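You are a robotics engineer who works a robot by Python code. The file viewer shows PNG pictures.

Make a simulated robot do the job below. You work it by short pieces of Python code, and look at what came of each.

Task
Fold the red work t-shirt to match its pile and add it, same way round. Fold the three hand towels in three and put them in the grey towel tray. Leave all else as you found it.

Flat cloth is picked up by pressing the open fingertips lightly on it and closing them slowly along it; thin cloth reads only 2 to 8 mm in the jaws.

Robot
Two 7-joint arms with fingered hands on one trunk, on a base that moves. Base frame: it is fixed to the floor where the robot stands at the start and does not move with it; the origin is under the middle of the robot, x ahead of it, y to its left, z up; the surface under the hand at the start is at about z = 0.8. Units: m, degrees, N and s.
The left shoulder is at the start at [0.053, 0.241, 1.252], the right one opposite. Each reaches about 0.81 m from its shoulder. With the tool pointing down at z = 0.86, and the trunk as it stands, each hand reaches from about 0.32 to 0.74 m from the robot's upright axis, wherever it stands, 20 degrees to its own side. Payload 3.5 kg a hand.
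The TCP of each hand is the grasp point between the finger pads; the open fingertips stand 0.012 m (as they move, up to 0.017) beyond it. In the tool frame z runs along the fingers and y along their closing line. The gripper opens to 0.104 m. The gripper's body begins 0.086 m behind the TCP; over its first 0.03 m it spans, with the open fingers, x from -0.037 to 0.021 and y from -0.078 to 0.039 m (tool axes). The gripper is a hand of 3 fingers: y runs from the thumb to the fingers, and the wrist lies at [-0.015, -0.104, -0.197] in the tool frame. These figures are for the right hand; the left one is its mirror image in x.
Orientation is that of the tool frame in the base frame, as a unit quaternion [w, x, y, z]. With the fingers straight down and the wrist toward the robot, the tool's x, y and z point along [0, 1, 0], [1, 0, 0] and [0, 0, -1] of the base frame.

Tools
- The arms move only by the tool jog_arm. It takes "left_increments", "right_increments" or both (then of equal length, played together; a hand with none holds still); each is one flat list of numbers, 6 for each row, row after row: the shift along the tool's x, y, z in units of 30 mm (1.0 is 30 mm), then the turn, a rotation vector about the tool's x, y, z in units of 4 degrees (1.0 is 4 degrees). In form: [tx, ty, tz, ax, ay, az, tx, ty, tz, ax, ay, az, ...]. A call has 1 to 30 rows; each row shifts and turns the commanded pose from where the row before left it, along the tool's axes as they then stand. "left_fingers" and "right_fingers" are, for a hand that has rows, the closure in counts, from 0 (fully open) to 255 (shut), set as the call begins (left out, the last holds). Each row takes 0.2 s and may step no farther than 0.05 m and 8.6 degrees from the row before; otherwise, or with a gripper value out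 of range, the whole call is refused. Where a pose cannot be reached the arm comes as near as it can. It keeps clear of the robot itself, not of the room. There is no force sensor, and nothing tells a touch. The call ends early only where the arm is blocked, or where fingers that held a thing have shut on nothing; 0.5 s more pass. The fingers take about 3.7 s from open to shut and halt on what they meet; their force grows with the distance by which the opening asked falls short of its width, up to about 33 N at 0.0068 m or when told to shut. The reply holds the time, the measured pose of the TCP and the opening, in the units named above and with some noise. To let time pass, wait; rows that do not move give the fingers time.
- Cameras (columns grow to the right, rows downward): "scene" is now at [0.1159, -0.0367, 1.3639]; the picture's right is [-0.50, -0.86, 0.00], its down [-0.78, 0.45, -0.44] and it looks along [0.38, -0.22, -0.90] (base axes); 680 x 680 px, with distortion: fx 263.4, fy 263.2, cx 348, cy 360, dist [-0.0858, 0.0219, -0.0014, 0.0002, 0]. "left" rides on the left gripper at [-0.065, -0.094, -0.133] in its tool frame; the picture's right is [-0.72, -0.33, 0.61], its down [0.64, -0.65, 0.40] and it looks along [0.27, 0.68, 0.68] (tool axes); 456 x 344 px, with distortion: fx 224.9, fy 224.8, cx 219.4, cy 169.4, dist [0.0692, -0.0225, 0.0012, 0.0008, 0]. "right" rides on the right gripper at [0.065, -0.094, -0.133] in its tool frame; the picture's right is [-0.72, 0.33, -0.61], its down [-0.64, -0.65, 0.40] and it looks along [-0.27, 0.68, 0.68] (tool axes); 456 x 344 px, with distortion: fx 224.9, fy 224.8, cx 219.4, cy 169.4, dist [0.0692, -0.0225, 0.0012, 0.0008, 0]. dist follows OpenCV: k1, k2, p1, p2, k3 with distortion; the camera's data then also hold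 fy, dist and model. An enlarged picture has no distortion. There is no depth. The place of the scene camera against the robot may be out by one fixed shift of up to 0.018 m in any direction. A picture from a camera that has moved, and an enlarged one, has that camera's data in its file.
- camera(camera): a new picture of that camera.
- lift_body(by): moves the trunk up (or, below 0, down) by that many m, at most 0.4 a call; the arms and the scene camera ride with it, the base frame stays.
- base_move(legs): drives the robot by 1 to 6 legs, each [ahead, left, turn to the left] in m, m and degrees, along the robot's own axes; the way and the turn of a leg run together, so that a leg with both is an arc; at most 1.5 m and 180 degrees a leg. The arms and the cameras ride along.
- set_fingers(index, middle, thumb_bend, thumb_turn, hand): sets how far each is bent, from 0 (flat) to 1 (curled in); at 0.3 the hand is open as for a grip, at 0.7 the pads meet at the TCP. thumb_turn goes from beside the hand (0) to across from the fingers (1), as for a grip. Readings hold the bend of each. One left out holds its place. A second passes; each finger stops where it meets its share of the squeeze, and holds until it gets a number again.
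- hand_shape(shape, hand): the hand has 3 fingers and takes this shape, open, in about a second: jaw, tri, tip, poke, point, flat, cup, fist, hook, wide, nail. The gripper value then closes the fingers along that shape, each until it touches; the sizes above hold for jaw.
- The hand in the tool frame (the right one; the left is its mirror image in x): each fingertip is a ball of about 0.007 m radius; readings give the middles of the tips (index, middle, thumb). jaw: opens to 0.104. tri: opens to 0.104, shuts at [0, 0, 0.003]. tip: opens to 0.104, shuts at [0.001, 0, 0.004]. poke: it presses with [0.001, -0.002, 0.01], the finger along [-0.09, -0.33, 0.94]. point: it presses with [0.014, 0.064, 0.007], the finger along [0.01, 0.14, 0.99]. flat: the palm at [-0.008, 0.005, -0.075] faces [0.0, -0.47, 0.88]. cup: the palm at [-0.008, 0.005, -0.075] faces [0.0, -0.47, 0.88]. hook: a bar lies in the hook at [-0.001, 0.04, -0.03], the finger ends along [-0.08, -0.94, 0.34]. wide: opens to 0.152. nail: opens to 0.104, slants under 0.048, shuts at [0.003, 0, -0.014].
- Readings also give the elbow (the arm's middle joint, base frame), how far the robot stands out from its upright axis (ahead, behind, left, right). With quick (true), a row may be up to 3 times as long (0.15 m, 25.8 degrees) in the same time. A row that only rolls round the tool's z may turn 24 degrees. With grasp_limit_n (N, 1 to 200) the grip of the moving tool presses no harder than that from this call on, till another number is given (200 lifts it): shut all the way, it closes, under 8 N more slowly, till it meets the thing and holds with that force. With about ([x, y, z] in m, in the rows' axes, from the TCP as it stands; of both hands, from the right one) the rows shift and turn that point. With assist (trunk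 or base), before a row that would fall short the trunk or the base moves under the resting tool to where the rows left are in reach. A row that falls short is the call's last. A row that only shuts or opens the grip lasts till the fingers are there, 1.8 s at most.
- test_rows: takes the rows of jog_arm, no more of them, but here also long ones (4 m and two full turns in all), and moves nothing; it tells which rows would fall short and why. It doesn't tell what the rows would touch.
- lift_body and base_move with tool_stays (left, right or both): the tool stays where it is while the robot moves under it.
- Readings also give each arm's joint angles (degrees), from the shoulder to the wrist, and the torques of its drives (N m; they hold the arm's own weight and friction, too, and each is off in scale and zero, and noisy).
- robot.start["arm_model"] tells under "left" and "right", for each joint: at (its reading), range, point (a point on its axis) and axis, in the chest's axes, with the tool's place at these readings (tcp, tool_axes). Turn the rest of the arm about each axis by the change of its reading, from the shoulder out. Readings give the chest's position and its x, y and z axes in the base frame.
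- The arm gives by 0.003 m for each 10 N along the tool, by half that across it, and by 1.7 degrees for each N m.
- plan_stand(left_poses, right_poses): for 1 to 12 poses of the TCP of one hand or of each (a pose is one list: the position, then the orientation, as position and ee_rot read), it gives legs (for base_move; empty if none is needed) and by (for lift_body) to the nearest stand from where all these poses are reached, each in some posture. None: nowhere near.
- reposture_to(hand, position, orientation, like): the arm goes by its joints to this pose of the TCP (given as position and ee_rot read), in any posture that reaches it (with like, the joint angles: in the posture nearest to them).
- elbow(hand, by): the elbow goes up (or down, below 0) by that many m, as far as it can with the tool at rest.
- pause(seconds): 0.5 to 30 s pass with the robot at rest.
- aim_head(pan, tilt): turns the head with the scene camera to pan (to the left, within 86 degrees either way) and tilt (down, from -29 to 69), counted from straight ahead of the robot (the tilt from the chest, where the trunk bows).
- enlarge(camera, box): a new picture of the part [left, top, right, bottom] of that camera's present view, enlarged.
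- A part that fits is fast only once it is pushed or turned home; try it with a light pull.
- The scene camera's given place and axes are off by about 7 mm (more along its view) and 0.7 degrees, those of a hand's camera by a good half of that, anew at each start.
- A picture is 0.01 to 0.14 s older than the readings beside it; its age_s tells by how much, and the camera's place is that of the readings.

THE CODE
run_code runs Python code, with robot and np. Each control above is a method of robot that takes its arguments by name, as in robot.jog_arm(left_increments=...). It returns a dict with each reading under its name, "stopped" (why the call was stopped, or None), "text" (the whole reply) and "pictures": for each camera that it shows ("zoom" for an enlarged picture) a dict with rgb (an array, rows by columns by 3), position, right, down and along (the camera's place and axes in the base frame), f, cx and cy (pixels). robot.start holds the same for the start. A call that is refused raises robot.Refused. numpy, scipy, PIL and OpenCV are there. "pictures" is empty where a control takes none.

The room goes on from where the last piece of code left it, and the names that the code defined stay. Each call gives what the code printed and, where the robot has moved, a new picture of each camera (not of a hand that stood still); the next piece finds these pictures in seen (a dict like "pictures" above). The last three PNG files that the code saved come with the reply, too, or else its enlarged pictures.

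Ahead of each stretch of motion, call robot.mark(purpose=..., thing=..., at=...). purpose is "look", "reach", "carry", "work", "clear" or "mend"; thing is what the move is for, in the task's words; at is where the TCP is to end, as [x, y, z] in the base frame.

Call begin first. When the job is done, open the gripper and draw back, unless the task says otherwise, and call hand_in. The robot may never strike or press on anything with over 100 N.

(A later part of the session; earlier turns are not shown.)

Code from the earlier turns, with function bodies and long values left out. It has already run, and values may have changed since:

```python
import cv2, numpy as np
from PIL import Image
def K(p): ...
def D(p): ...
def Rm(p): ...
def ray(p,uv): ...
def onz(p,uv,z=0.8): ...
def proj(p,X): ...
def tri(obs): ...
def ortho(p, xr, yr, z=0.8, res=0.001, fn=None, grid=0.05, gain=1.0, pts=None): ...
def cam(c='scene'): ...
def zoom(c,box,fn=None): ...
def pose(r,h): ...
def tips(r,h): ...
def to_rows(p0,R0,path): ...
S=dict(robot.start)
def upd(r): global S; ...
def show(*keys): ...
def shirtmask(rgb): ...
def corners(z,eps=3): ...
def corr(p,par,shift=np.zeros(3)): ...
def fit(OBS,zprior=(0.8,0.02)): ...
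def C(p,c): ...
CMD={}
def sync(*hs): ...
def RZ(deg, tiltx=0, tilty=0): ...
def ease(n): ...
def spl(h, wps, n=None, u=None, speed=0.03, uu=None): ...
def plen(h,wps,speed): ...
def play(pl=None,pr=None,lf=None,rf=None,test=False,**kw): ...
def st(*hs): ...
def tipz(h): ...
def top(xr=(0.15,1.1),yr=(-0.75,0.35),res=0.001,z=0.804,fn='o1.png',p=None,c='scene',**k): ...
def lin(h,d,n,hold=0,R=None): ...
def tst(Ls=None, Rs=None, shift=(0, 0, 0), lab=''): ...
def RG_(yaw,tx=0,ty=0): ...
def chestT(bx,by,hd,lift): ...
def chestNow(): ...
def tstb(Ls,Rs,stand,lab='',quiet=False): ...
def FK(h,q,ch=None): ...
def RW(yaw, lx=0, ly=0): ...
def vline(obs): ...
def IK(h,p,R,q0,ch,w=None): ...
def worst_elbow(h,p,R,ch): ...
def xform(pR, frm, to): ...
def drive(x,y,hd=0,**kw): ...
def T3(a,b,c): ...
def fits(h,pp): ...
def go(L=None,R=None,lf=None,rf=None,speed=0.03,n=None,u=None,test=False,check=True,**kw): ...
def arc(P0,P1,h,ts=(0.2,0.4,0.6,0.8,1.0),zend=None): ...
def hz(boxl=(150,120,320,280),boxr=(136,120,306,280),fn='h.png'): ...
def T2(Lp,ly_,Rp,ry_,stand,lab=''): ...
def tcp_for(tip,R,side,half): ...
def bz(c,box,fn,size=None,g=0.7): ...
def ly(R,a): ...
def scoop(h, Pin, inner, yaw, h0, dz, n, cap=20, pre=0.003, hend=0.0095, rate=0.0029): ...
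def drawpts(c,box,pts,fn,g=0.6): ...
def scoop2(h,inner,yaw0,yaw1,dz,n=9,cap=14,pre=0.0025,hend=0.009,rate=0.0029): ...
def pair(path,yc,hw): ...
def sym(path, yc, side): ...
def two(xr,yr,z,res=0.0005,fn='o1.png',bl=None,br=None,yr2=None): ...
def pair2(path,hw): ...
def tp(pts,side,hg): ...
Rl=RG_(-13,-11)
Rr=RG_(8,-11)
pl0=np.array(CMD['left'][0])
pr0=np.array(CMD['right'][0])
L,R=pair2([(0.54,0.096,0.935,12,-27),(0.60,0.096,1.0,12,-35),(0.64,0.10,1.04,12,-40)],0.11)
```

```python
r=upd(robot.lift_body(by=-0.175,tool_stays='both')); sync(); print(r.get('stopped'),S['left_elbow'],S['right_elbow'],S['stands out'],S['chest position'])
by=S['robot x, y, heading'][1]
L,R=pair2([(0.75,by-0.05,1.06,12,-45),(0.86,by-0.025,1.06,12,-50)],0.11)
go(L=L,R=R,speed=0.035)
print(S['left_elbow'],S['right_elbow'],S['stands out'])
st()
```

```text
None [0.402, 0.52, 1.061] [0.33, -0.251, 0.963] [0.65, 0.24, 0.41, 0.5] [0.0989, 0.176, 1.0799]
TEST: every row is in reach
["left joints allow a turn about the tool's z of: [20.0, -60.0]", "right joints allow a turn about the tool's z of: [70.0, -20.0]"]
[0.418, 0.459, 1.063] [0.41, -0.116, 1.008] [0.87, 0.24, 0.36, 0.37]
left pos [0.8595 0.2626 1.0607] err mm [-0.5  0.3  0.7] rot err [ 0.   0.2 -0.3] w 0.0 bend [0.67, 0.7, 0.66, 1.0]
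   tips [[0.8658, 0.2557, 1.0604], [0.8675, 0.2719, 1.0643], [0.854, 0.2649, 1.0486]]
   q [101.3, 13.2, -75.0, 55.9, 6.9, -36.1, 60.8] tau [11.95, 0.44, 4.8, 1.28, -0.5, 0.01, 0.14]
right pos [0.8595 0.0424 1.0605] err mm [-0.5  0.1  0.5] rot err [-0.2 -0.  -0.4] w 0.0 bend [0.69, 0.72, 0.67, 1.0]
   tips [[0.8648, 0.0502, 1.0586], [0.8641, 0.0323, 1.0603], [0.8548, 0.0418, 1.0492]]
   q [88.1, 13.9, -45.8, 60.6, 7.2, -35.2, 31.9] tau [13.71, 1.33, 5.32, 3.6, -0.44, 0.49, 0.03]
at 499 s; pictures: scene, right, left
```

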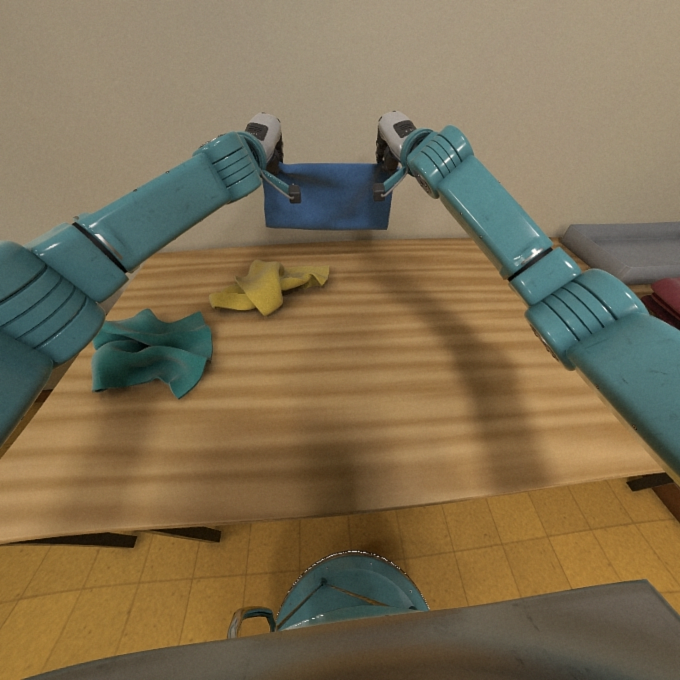

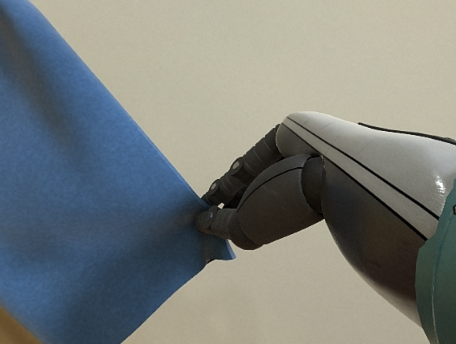

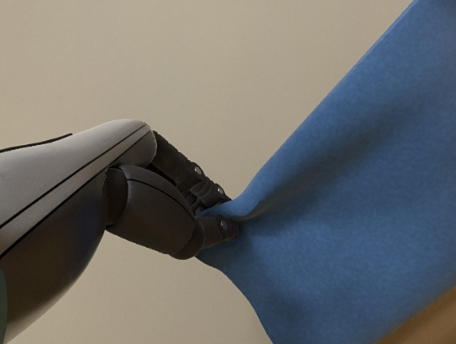

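```python
drive(0.036,-0.785,0)
print(S['left_elbow'],S['right_elbow'],S['stands out'])
st()
top((0.68,1.08),(-1.18,-0.55),0.0006,0.805,'o1.png')
```

```text
stand [0.0312, -0.7632, -0.9]
[0.448, -0.488, 1.063] [0.431, -1.064, 1.008] [0.87, 0.24, 0.36, 0.37]
left pos [ 0.8861 -0.6917  1.0605] err mm [0. 0. 0.] rot err [0. 0. 0.] w 0.0 bend [0.67, 0.7, 0.66, 1.0]
   tips [[0.8923, -0.6987, 1.0602], [0.8942, -0.6825, 1.0641], [0.8806, -0.6894, 1.0484]]
   q [101.2, 13.3, -74.9, 56.0, 6.7, -36.1, 60.9] tau [12.05, 0.8, 4.74, 1.08, -0.47, 0.02, 0.05]
right pos [ 0.8821 -0.9126  1.0602] err mm [0. 0. 0.] rot err [0. 0. 0.] w 0.0 bend [0.69, 0.72, 0.67, 1.0]
   tips [[0.8875, -0.9049, 1.0583], [0.8866, -0.9228, 1.06], [0.8773, -0.9131, 1.0489]]
   q [88.0, 13.9, -45.8, 60.7, 7.1, -35.3, 32.1] tau [13.95, 0.95, 4.89, 3.37, -0.5, 0.38, -0.04]
at 506 s; pictures: scene, right, left, o1.png
```

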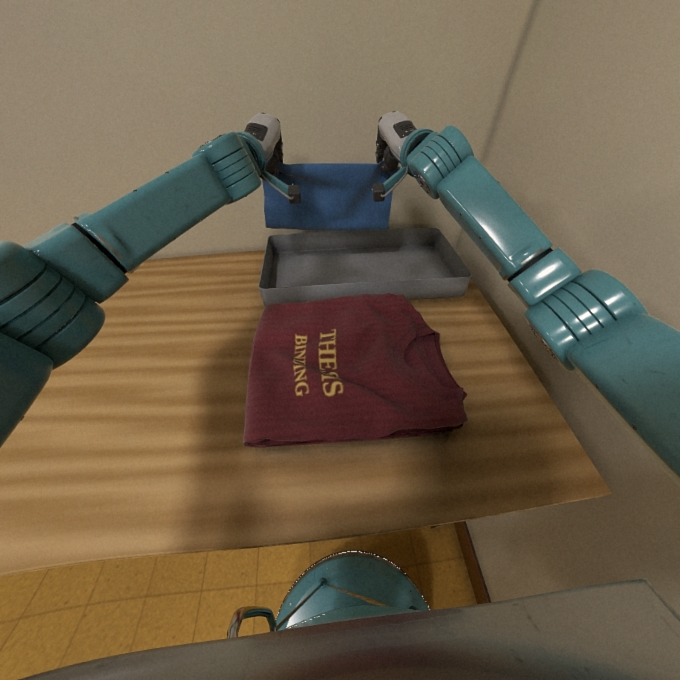

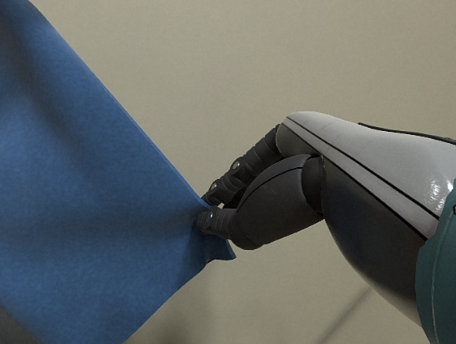

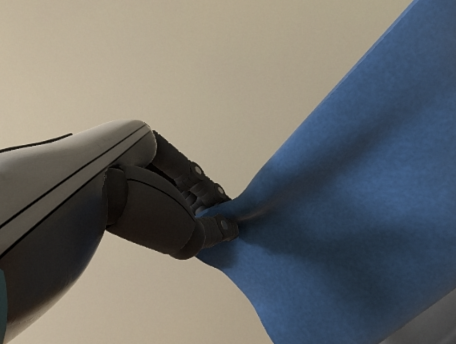

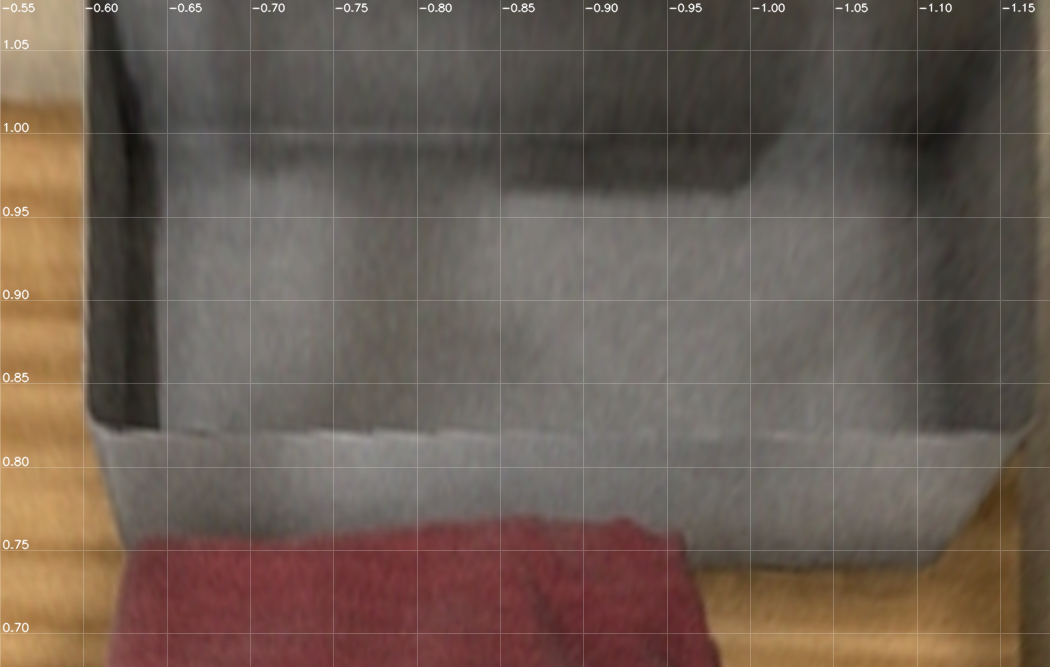

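```python
z=bz('scene',(245,140,415,310),'s.png',g=0.8); zc=C(z,'scene'); print(zc['position'])
def place_path(xf,yc,zf=0.0):
    pth=[(xf,1.0+zf,-56),(xf+0.004,0.962+zf,-58),(xf-0.045,0.905+zf,-40),(xf-0.10,0.862+zf,-15)]
    return pair2([(x,yc,z,12,ln) for x,z,ln in pth],0.11)
for xf in (0.90,0.91,0.92,0.93):
    L,R=place_path(xf,-0.815); print(xf); go(L=L,R=R,test=True)
```

```text
[ 0.2494 -0.7657  1.2063]
0.9
TEST: every row is in reach
0.91
TEST: every row is in reach
0.92
TEST: every row is in reach
0.93
TEST: left hand would fall short: row 4 (row 4: the arm is stretched; short by 0.019 m and 1.0 degrees; another posture of the arm reaches the last pose; with assist the robot looks for a place from which the rows are in reach)
at 507 s; pictures: scene, s.png
```

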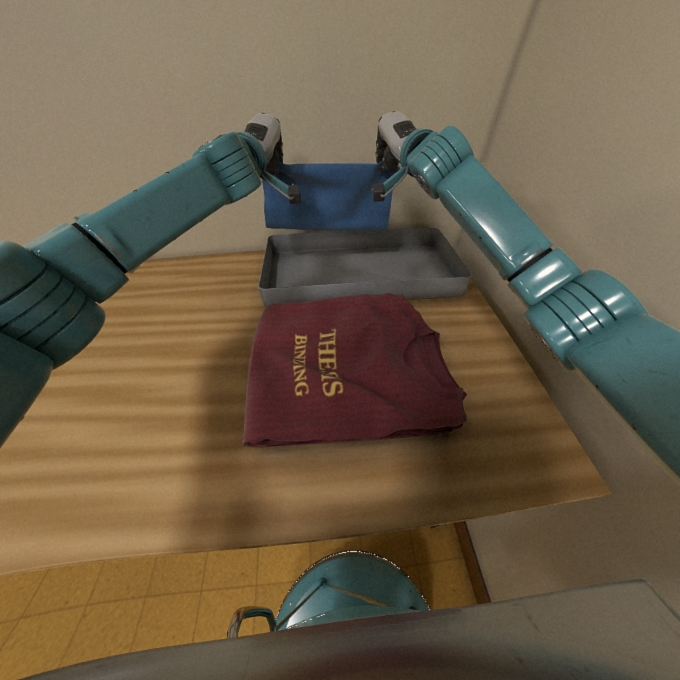

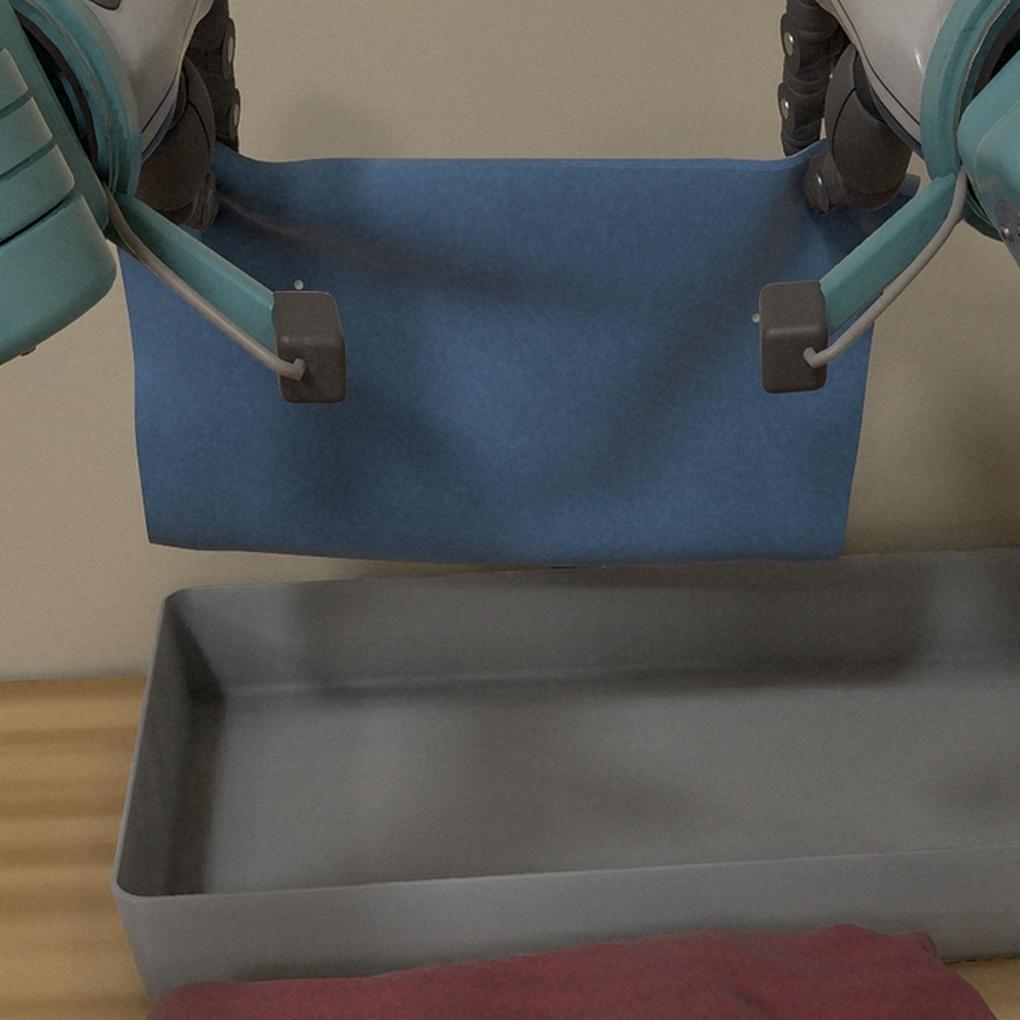

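```python
st()
```

```text
left pos [ 0.8861 -0.6917  1.0605] err mm [0. 0. 0.] rot err [0. 0. 0.] w 0.0 bend [0.67, 0.7, 0.66, 1.0]
   tips [[0.8923, -0.6987, 1.0602], [0.8942, -0.6825, 1.0641], [0.8806, -0.6894, 1.0484]]
   q [101.2, 13.3, -74.9, 56.0, 6.7, -36.1, 60.9] tau [12.05, 0.8, 4.74, 1.08, -0.47, 0.02, 0.05]
right pos [ 0.8821 -0.9126  1.0602] err mm [0. 0. 0.] rot err [0. 0. 0.] w 0.0 bend [0.69, 0.72, 0.67, 1.0]
   tips [[0.8875, -0.9049, 1.0583], [0.8866, -0.9228, 1.06], [0.8773, -0.9131, 1.0489]]
   q [88.0, 13.9, -45.8, 60.7, 7.1, -35.3, 32.1] tau [13.95, 0.95, 4.89, 3.37, -0.5, 0.38, -0.04]
at 507 s; pictures: none, as the robot has not moved
```

```python
bz('scene',None,'o1.png'); 
a=cam('left')['rgb']; b=cam('right')['rgb']
Image.fromarray(np.clip((np.hstack([a,b])/255.)**0.7*255,0,255).astype(np.uint8)).resize((1824,688),Image.LANCZOS).save('o2.png')
print(S['robot x, y, heading'])
L,R=place_path(0.92,-0.815)
for p,r in L: print(np.round(p,3))
```

```text
[0.0312, -0.7632, -0.9]
[ 0.92  -0.705  1.   ]
[ 0.924 -0.705  0.962]
[ 0.875 -0.705  0.905]
[ 0.82  -0.705  0.862]
at 507 s; pictures: o1.png, o2.png
```

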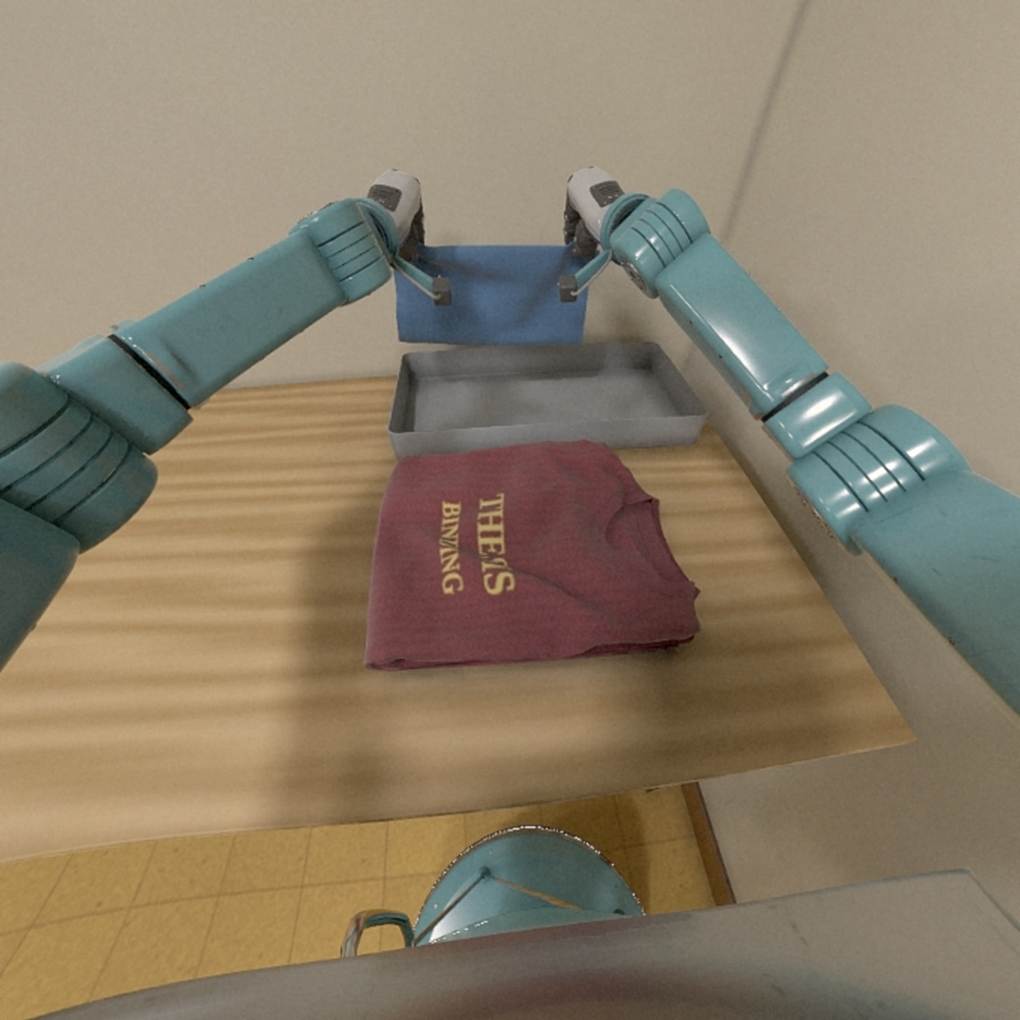

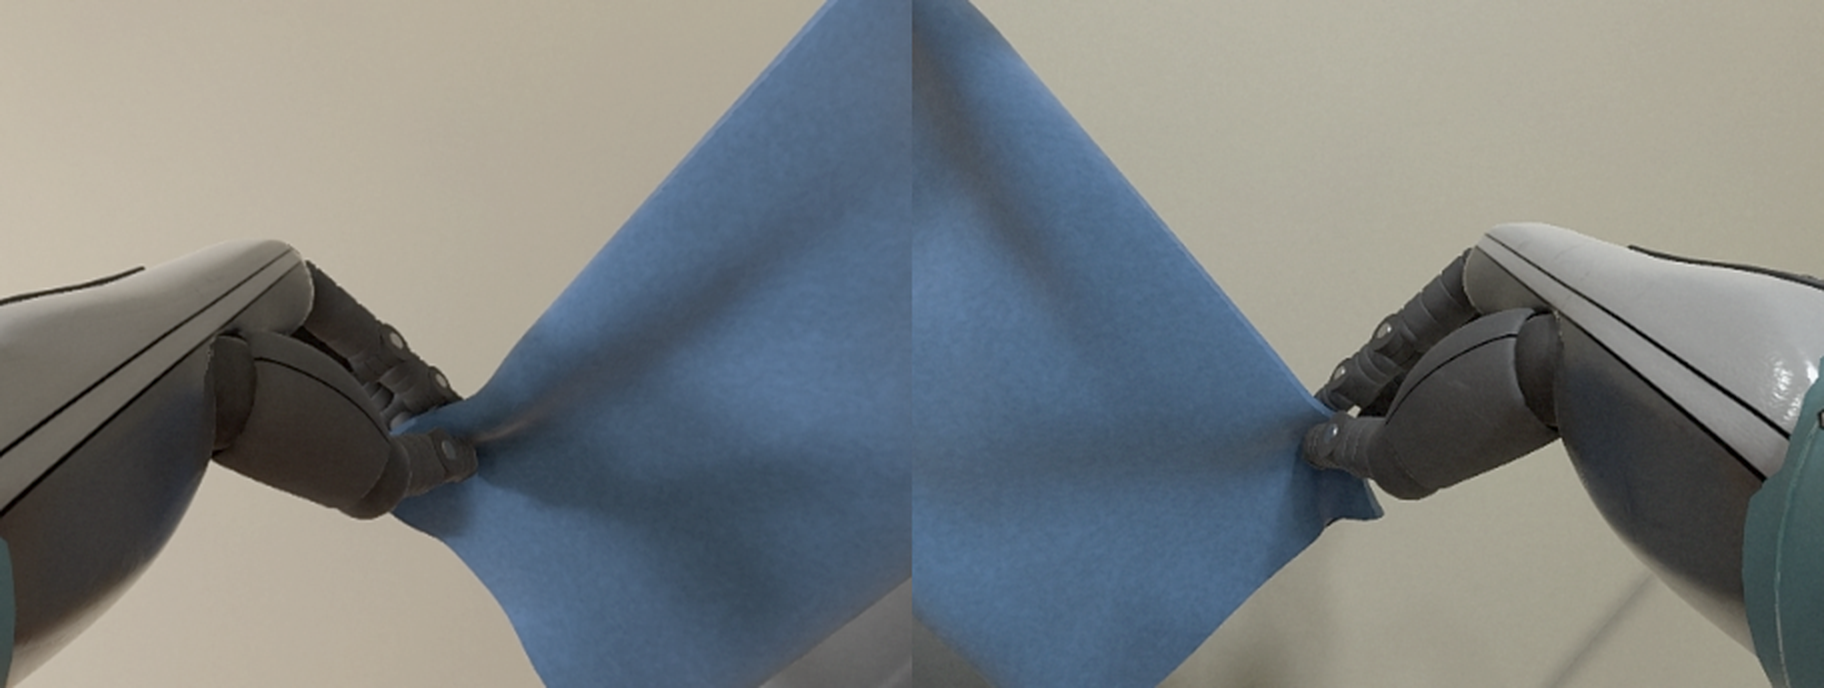

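```python
L,R=place_path(0.92,-0.82)
robot.mark(purpose='carry',thing='blue hand towel into the grey towel tray',at=[0.82,-0.82,0.862])
r=go(L=L,R=R,speed=0.016)
print(r['stopped']); st()
bz('scene',(230,170,490,330),'o1.png',size=(1300,800))
a=cam('left')['rgb']; b=cam('right')['rgb']
Image.fromarray(np.clip((np.hstack([a,b])/255.)**0.7*255,0,255).astype(np.uint8)).resize((1824,688),Image.LANCZOS).save('o2.png')
```

```text
TEST: every row is in reach
["left joints allow a turn about the tool's z of: [30.0, -50.0]", "right joints allow a turn about the tool's z of: [70.0, -40.0]"]
None
left pos [ 0.8199 -0.7113  0.863 ] err mm [-0.1 -1.3  1. ] rot err [-0.5 -0.3  0.1] w 0.0 bend [0.69, 0.71, 0.66, 1.0]
   tips [[0.8227, -0.7184, 0.8588], [0.8271, -0.7017, 0.861], [0.8072, -0.709, 0.8563]]
   q [92.5, 10.3, -75.5, 53.9, 38.1, -49.6, 41.9] tau [11.76, -0.42, 4.28, 1.69, -0.2, 0.3, 0.07]
right pos [ 0.8199 -0.9299  0.8623] err mm [-0.1  0.1  0.3] rot err [-0.   0.1  0.2] w 0.0 bend [0.7, 0.72, 0.67, 1.0]
   tips [[0.8228, -0.9225, 0.8585], [0.8222, -0.9406, 0.8592], [0.8077, -0.9303, 0.8561]]
   q [83.5, 18.8, -55.8, 59.4, 36.7, -52.0, 23.4] tau [13.6, 0.43, 4.57, 2.93, -0.18, 0.38, -0.04]
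at 512 s; pictures: scene, right, left, o1.png, o2.png
```

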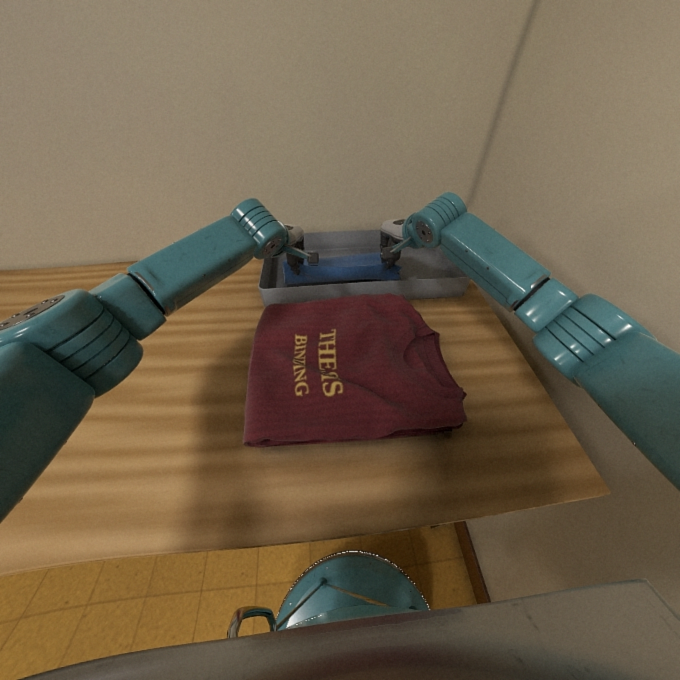

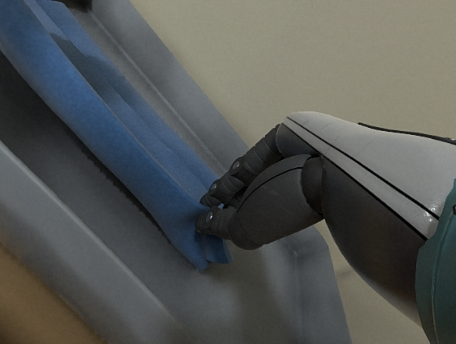

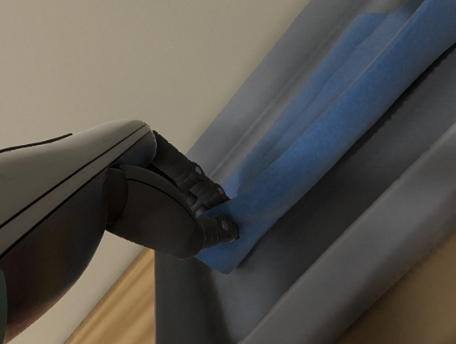

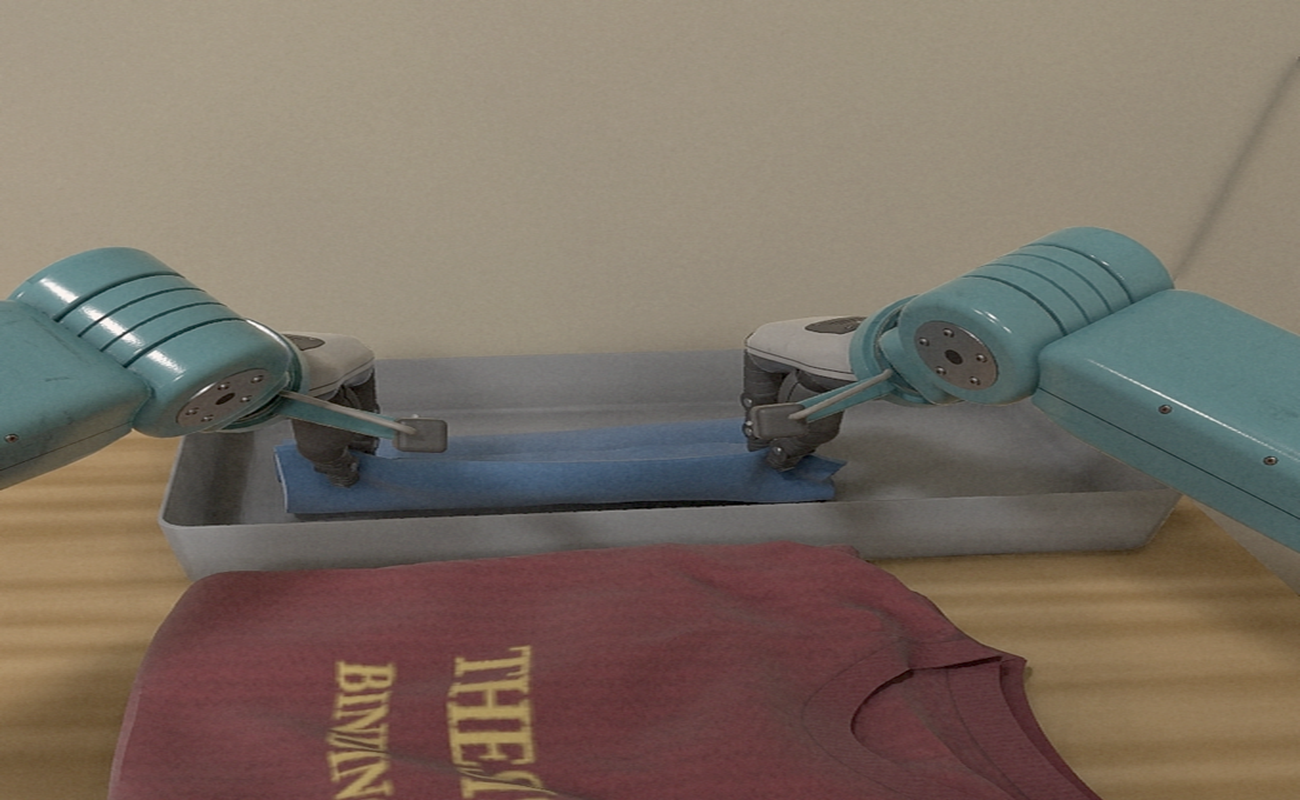

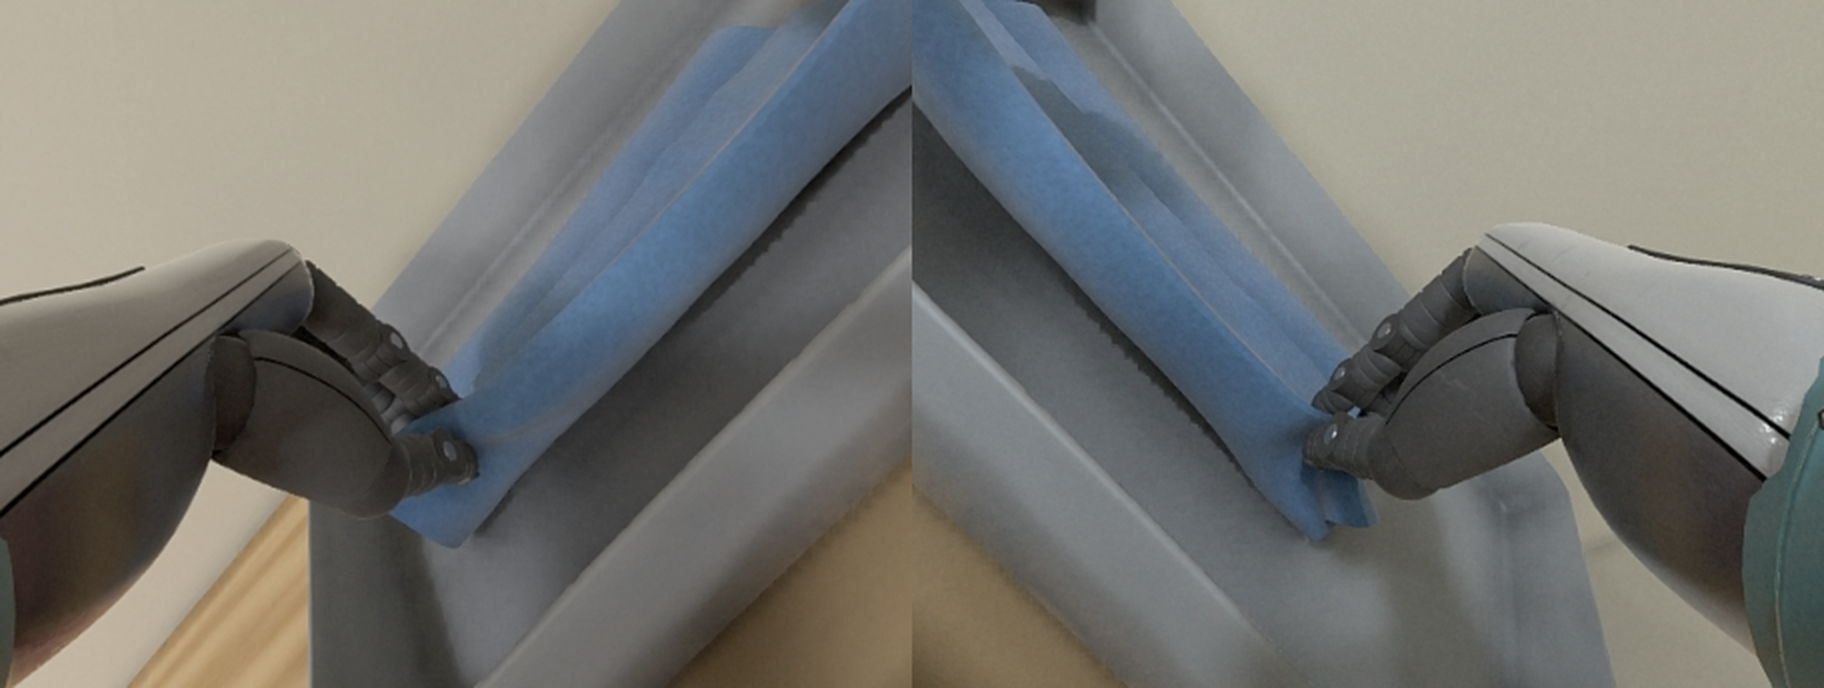

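```python
two((0.72,1.02),(-1.05,-0.62),0.815,res=0.0006,fn='o1.png')
z=zoom('scene',(250,200,470,320)); top((0.70,1.05),(-1.15,-0.6),0.0006,0.815,'o2.png',z,'zoom') if False else None
```

```text
at 512 s; pictures: o1.png
```

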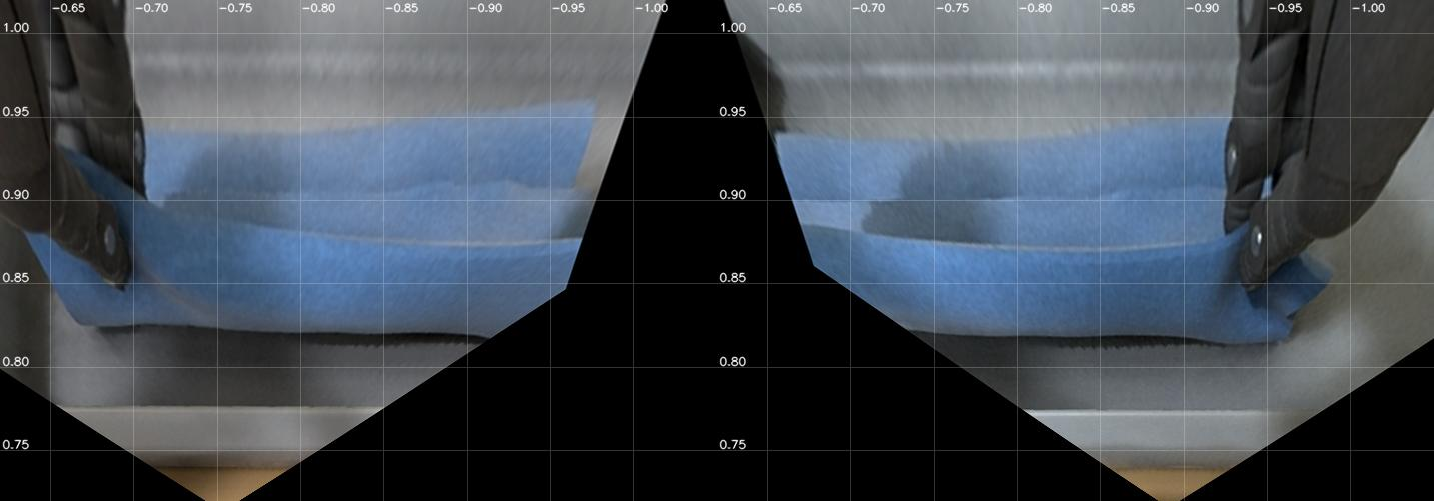

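```python
L,R=pair2([(0.80,-0.82,0.856,12,-10),(0.787,-0.82,0.849,12,-5)],0.11)
robot.mark(purpose='carry',thing='blue hand towel into the grey towel tray',at=[0.787,-0.82,0.849])
r=go(L=L,R=R,n=4)
print(r['stopped']); st()
two((0.72,1.02),(-1.05,-0.62),0.815,res=0.0006,fn='o1.png')
a=cam('left')['rgb']; b=cam('right')['rgb']
Image.fromarray(np.clip((np.hstack([a,b])/255.)**0.7*255,0,255).astype(np.uint8)).resize((1824,688),Image.LANCZOS).save('o2.png')
```

```text
TEST: every row is in reach
["left joints allow a turn about the tool's z of: [40.0, -50.0]", "right joints allow a turn about the tool's z of: [70.0, -40.0]"]
None
left pos [ 0.787  -0.7112  0.849 ] err mm [ 0.  -1.2  0. ] rot err [-0.3  0.1  0.2] w 0.0 bend [0.69, 0.71, 0.66, 1.0]
   tips [[0.789, -0.7183, 0.8443], [0.7937, -0.7015, 0.8458], [0.7733, -0.7089, 0.8446]]
   q [93.9, 11.0, -76.3, 55.6, 48.4, -57.6, 38.3] tau [11.7, -0.09, 4.6, 1.84, -0.23, 0.21, 0.04]
right pos [ 0.7867 -0.9302  0.8492] err mm [-0.3 -0.2  0.2] rot err [-0.1  0.1 -0. ] w 0.0 bend [0.7, 0.72, 0.67, 1.0]
   tips [[0.7889, -0.9228, 0.845], [0.787, -0.9418, 0.8466], [0.7736, -0.9307, 0.8452]]
   q [84.0, 19.6, -55.3, 61.4, 43.4, -62.2, 21.2] tau [13.03, 1.38, 5.2, 3.01, -0.27, 0.37, -0.04]
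at 513 s; pictures: scene, right, left, o1.png, o2.png
```

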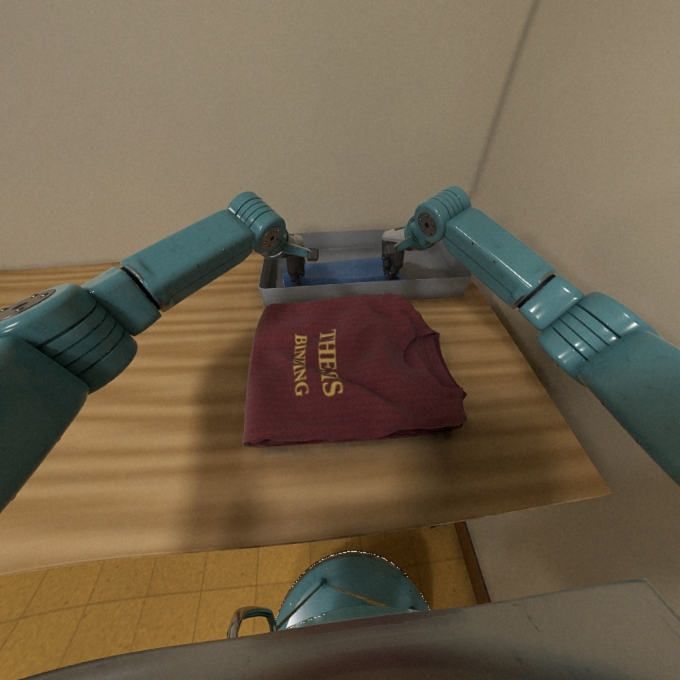

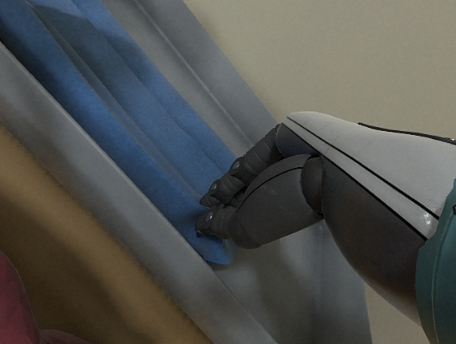

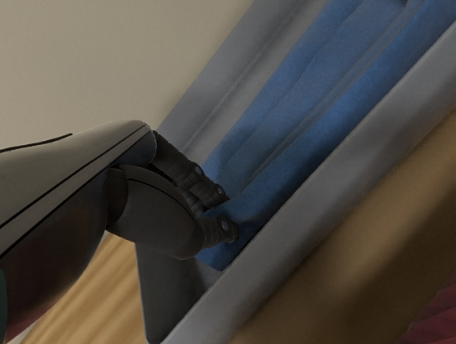

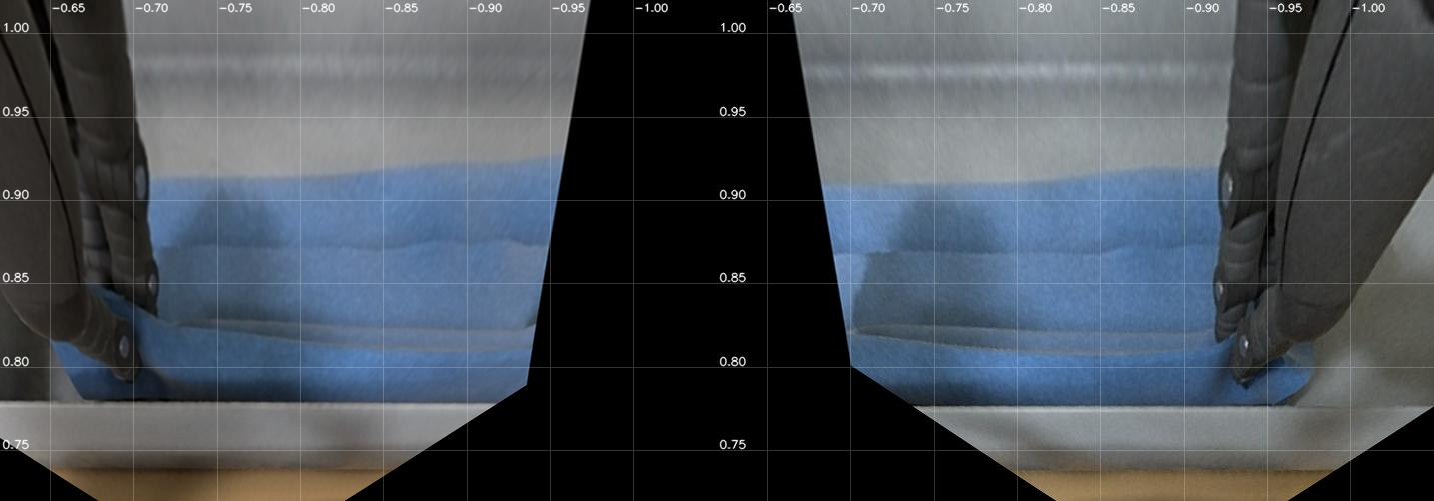

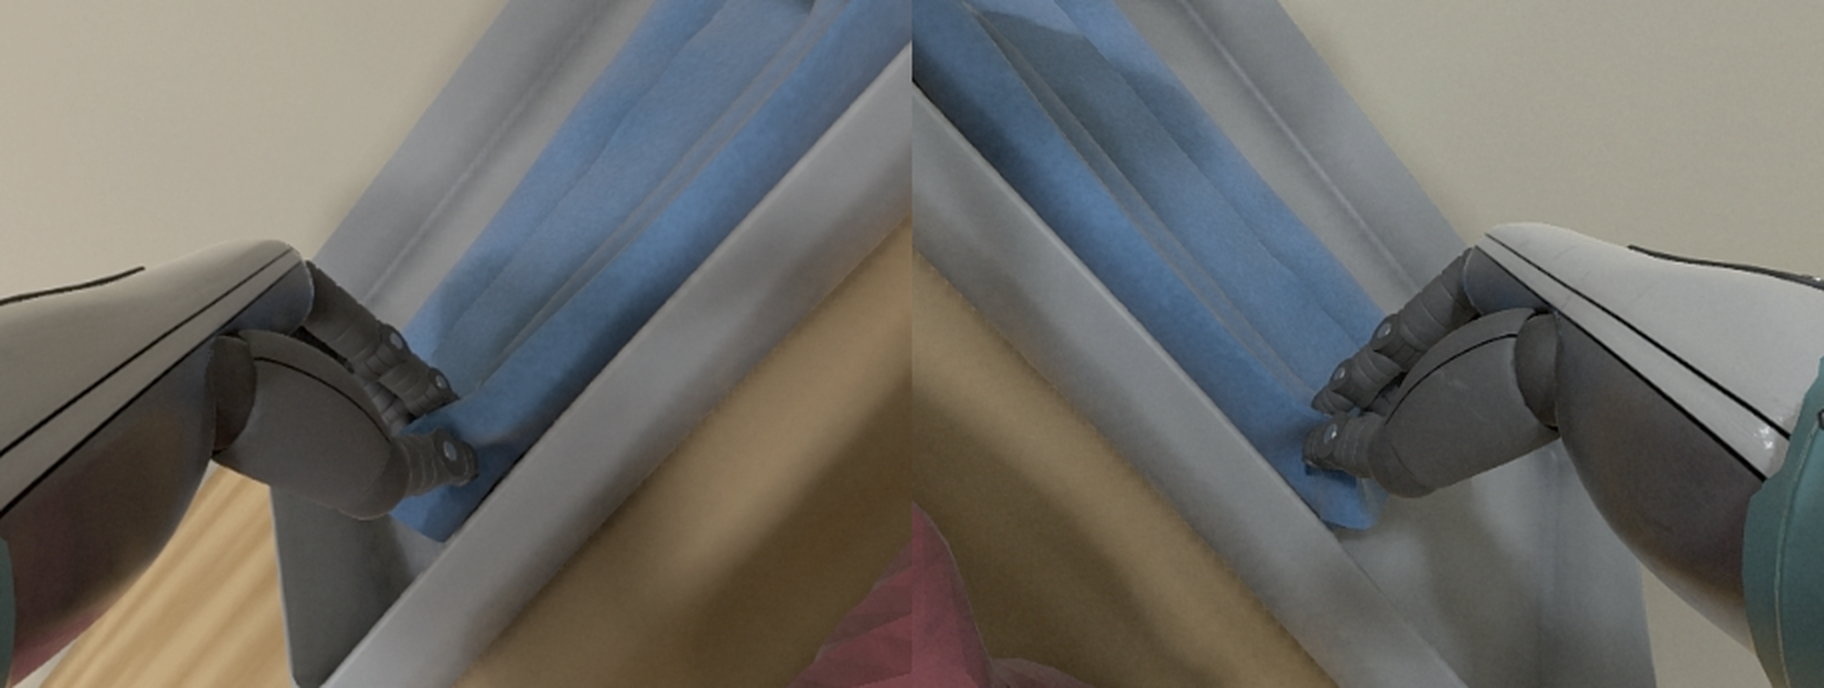

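```python
robot.mark(purpose='clear',thing='blue hand towel in the tray',at=[0.79,-0.82,0.93])
L,R=pair2([(0.791,-0.82,0.852,12,-5)],0.11)
r=go(L=L,R=R,lf=180,rf=180,n=6,check=False)
L,R=pair2([(0.787,-0.82,0.875,12,-5),(0.785,-0.82,0.93,12,-10)],0.11)
r=go(L=L,R=R,n=6)
print(r['stopped']); st()
two((0.72,1.02),(-1.05,-0.62),0.815,res=0.0006,fn='o1.png')
a=cam('left')['rgb']; b=cam('right')['rgb']
Image.fromarray(np.clip((np.hstack([a,b])/255.)**0.7*255,0,255).astype(np.uint8)).resize((1824,688),Image.LANCZOS).save('o2.png')
```

```text
["left joints allow a turn about the tool's z of: [40.0, -50.0]", "right joints allow a turn about the tool's z of: [60.0, -40.0]"]
TEST: every row is in reach
["left joints allow a turn about the tool's z of: [50.0, -60.0]", "right joints allow a turn about the tool's z of: [80.0, -50.0]"]
None
left pos [ 0.7852 -0.7099  0.9303] err mm [0.2 0.1 0.3] rot err [-0.1  0.1  0. ] w 0.0317 bend [0.58, 0.58, 0.58, 1.0]
   tips [[0.8074, -0.7212, 0.9309], [0.8099, -0.7042, 0.9316], [0.764, -0.7055, 0.9229]]
   q [99.2, 14.0, -73.4, 63.8, 46.9, -63.7, 40.3] tau [11.74, -1.72, 5.1, 1.59, -0.12, 0.49, 0.08]
right pos [ 0.7849 -0.9301  0.9303] err mm [-0.1 -0.1  0.3] rot err [-0.   0.2  0. ] w 0.0317 bend [0.58, 0.58, 0.58, 1.0]
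   tips [[0.8066, -0.92, 0.9309], [0.8094, -0.9358, 0.9311], [0.7631, -0.935, 0.923]]
   q [89.5, 22.4, -54.8, 68.9, 43.7, -67.3, 24.2] tau [13.49, 0.6, 5.84, 3.0, -0.1, 0.54, 0.03]
at 517 s; pictures: scene, right, left, o1.png, o2.png
```

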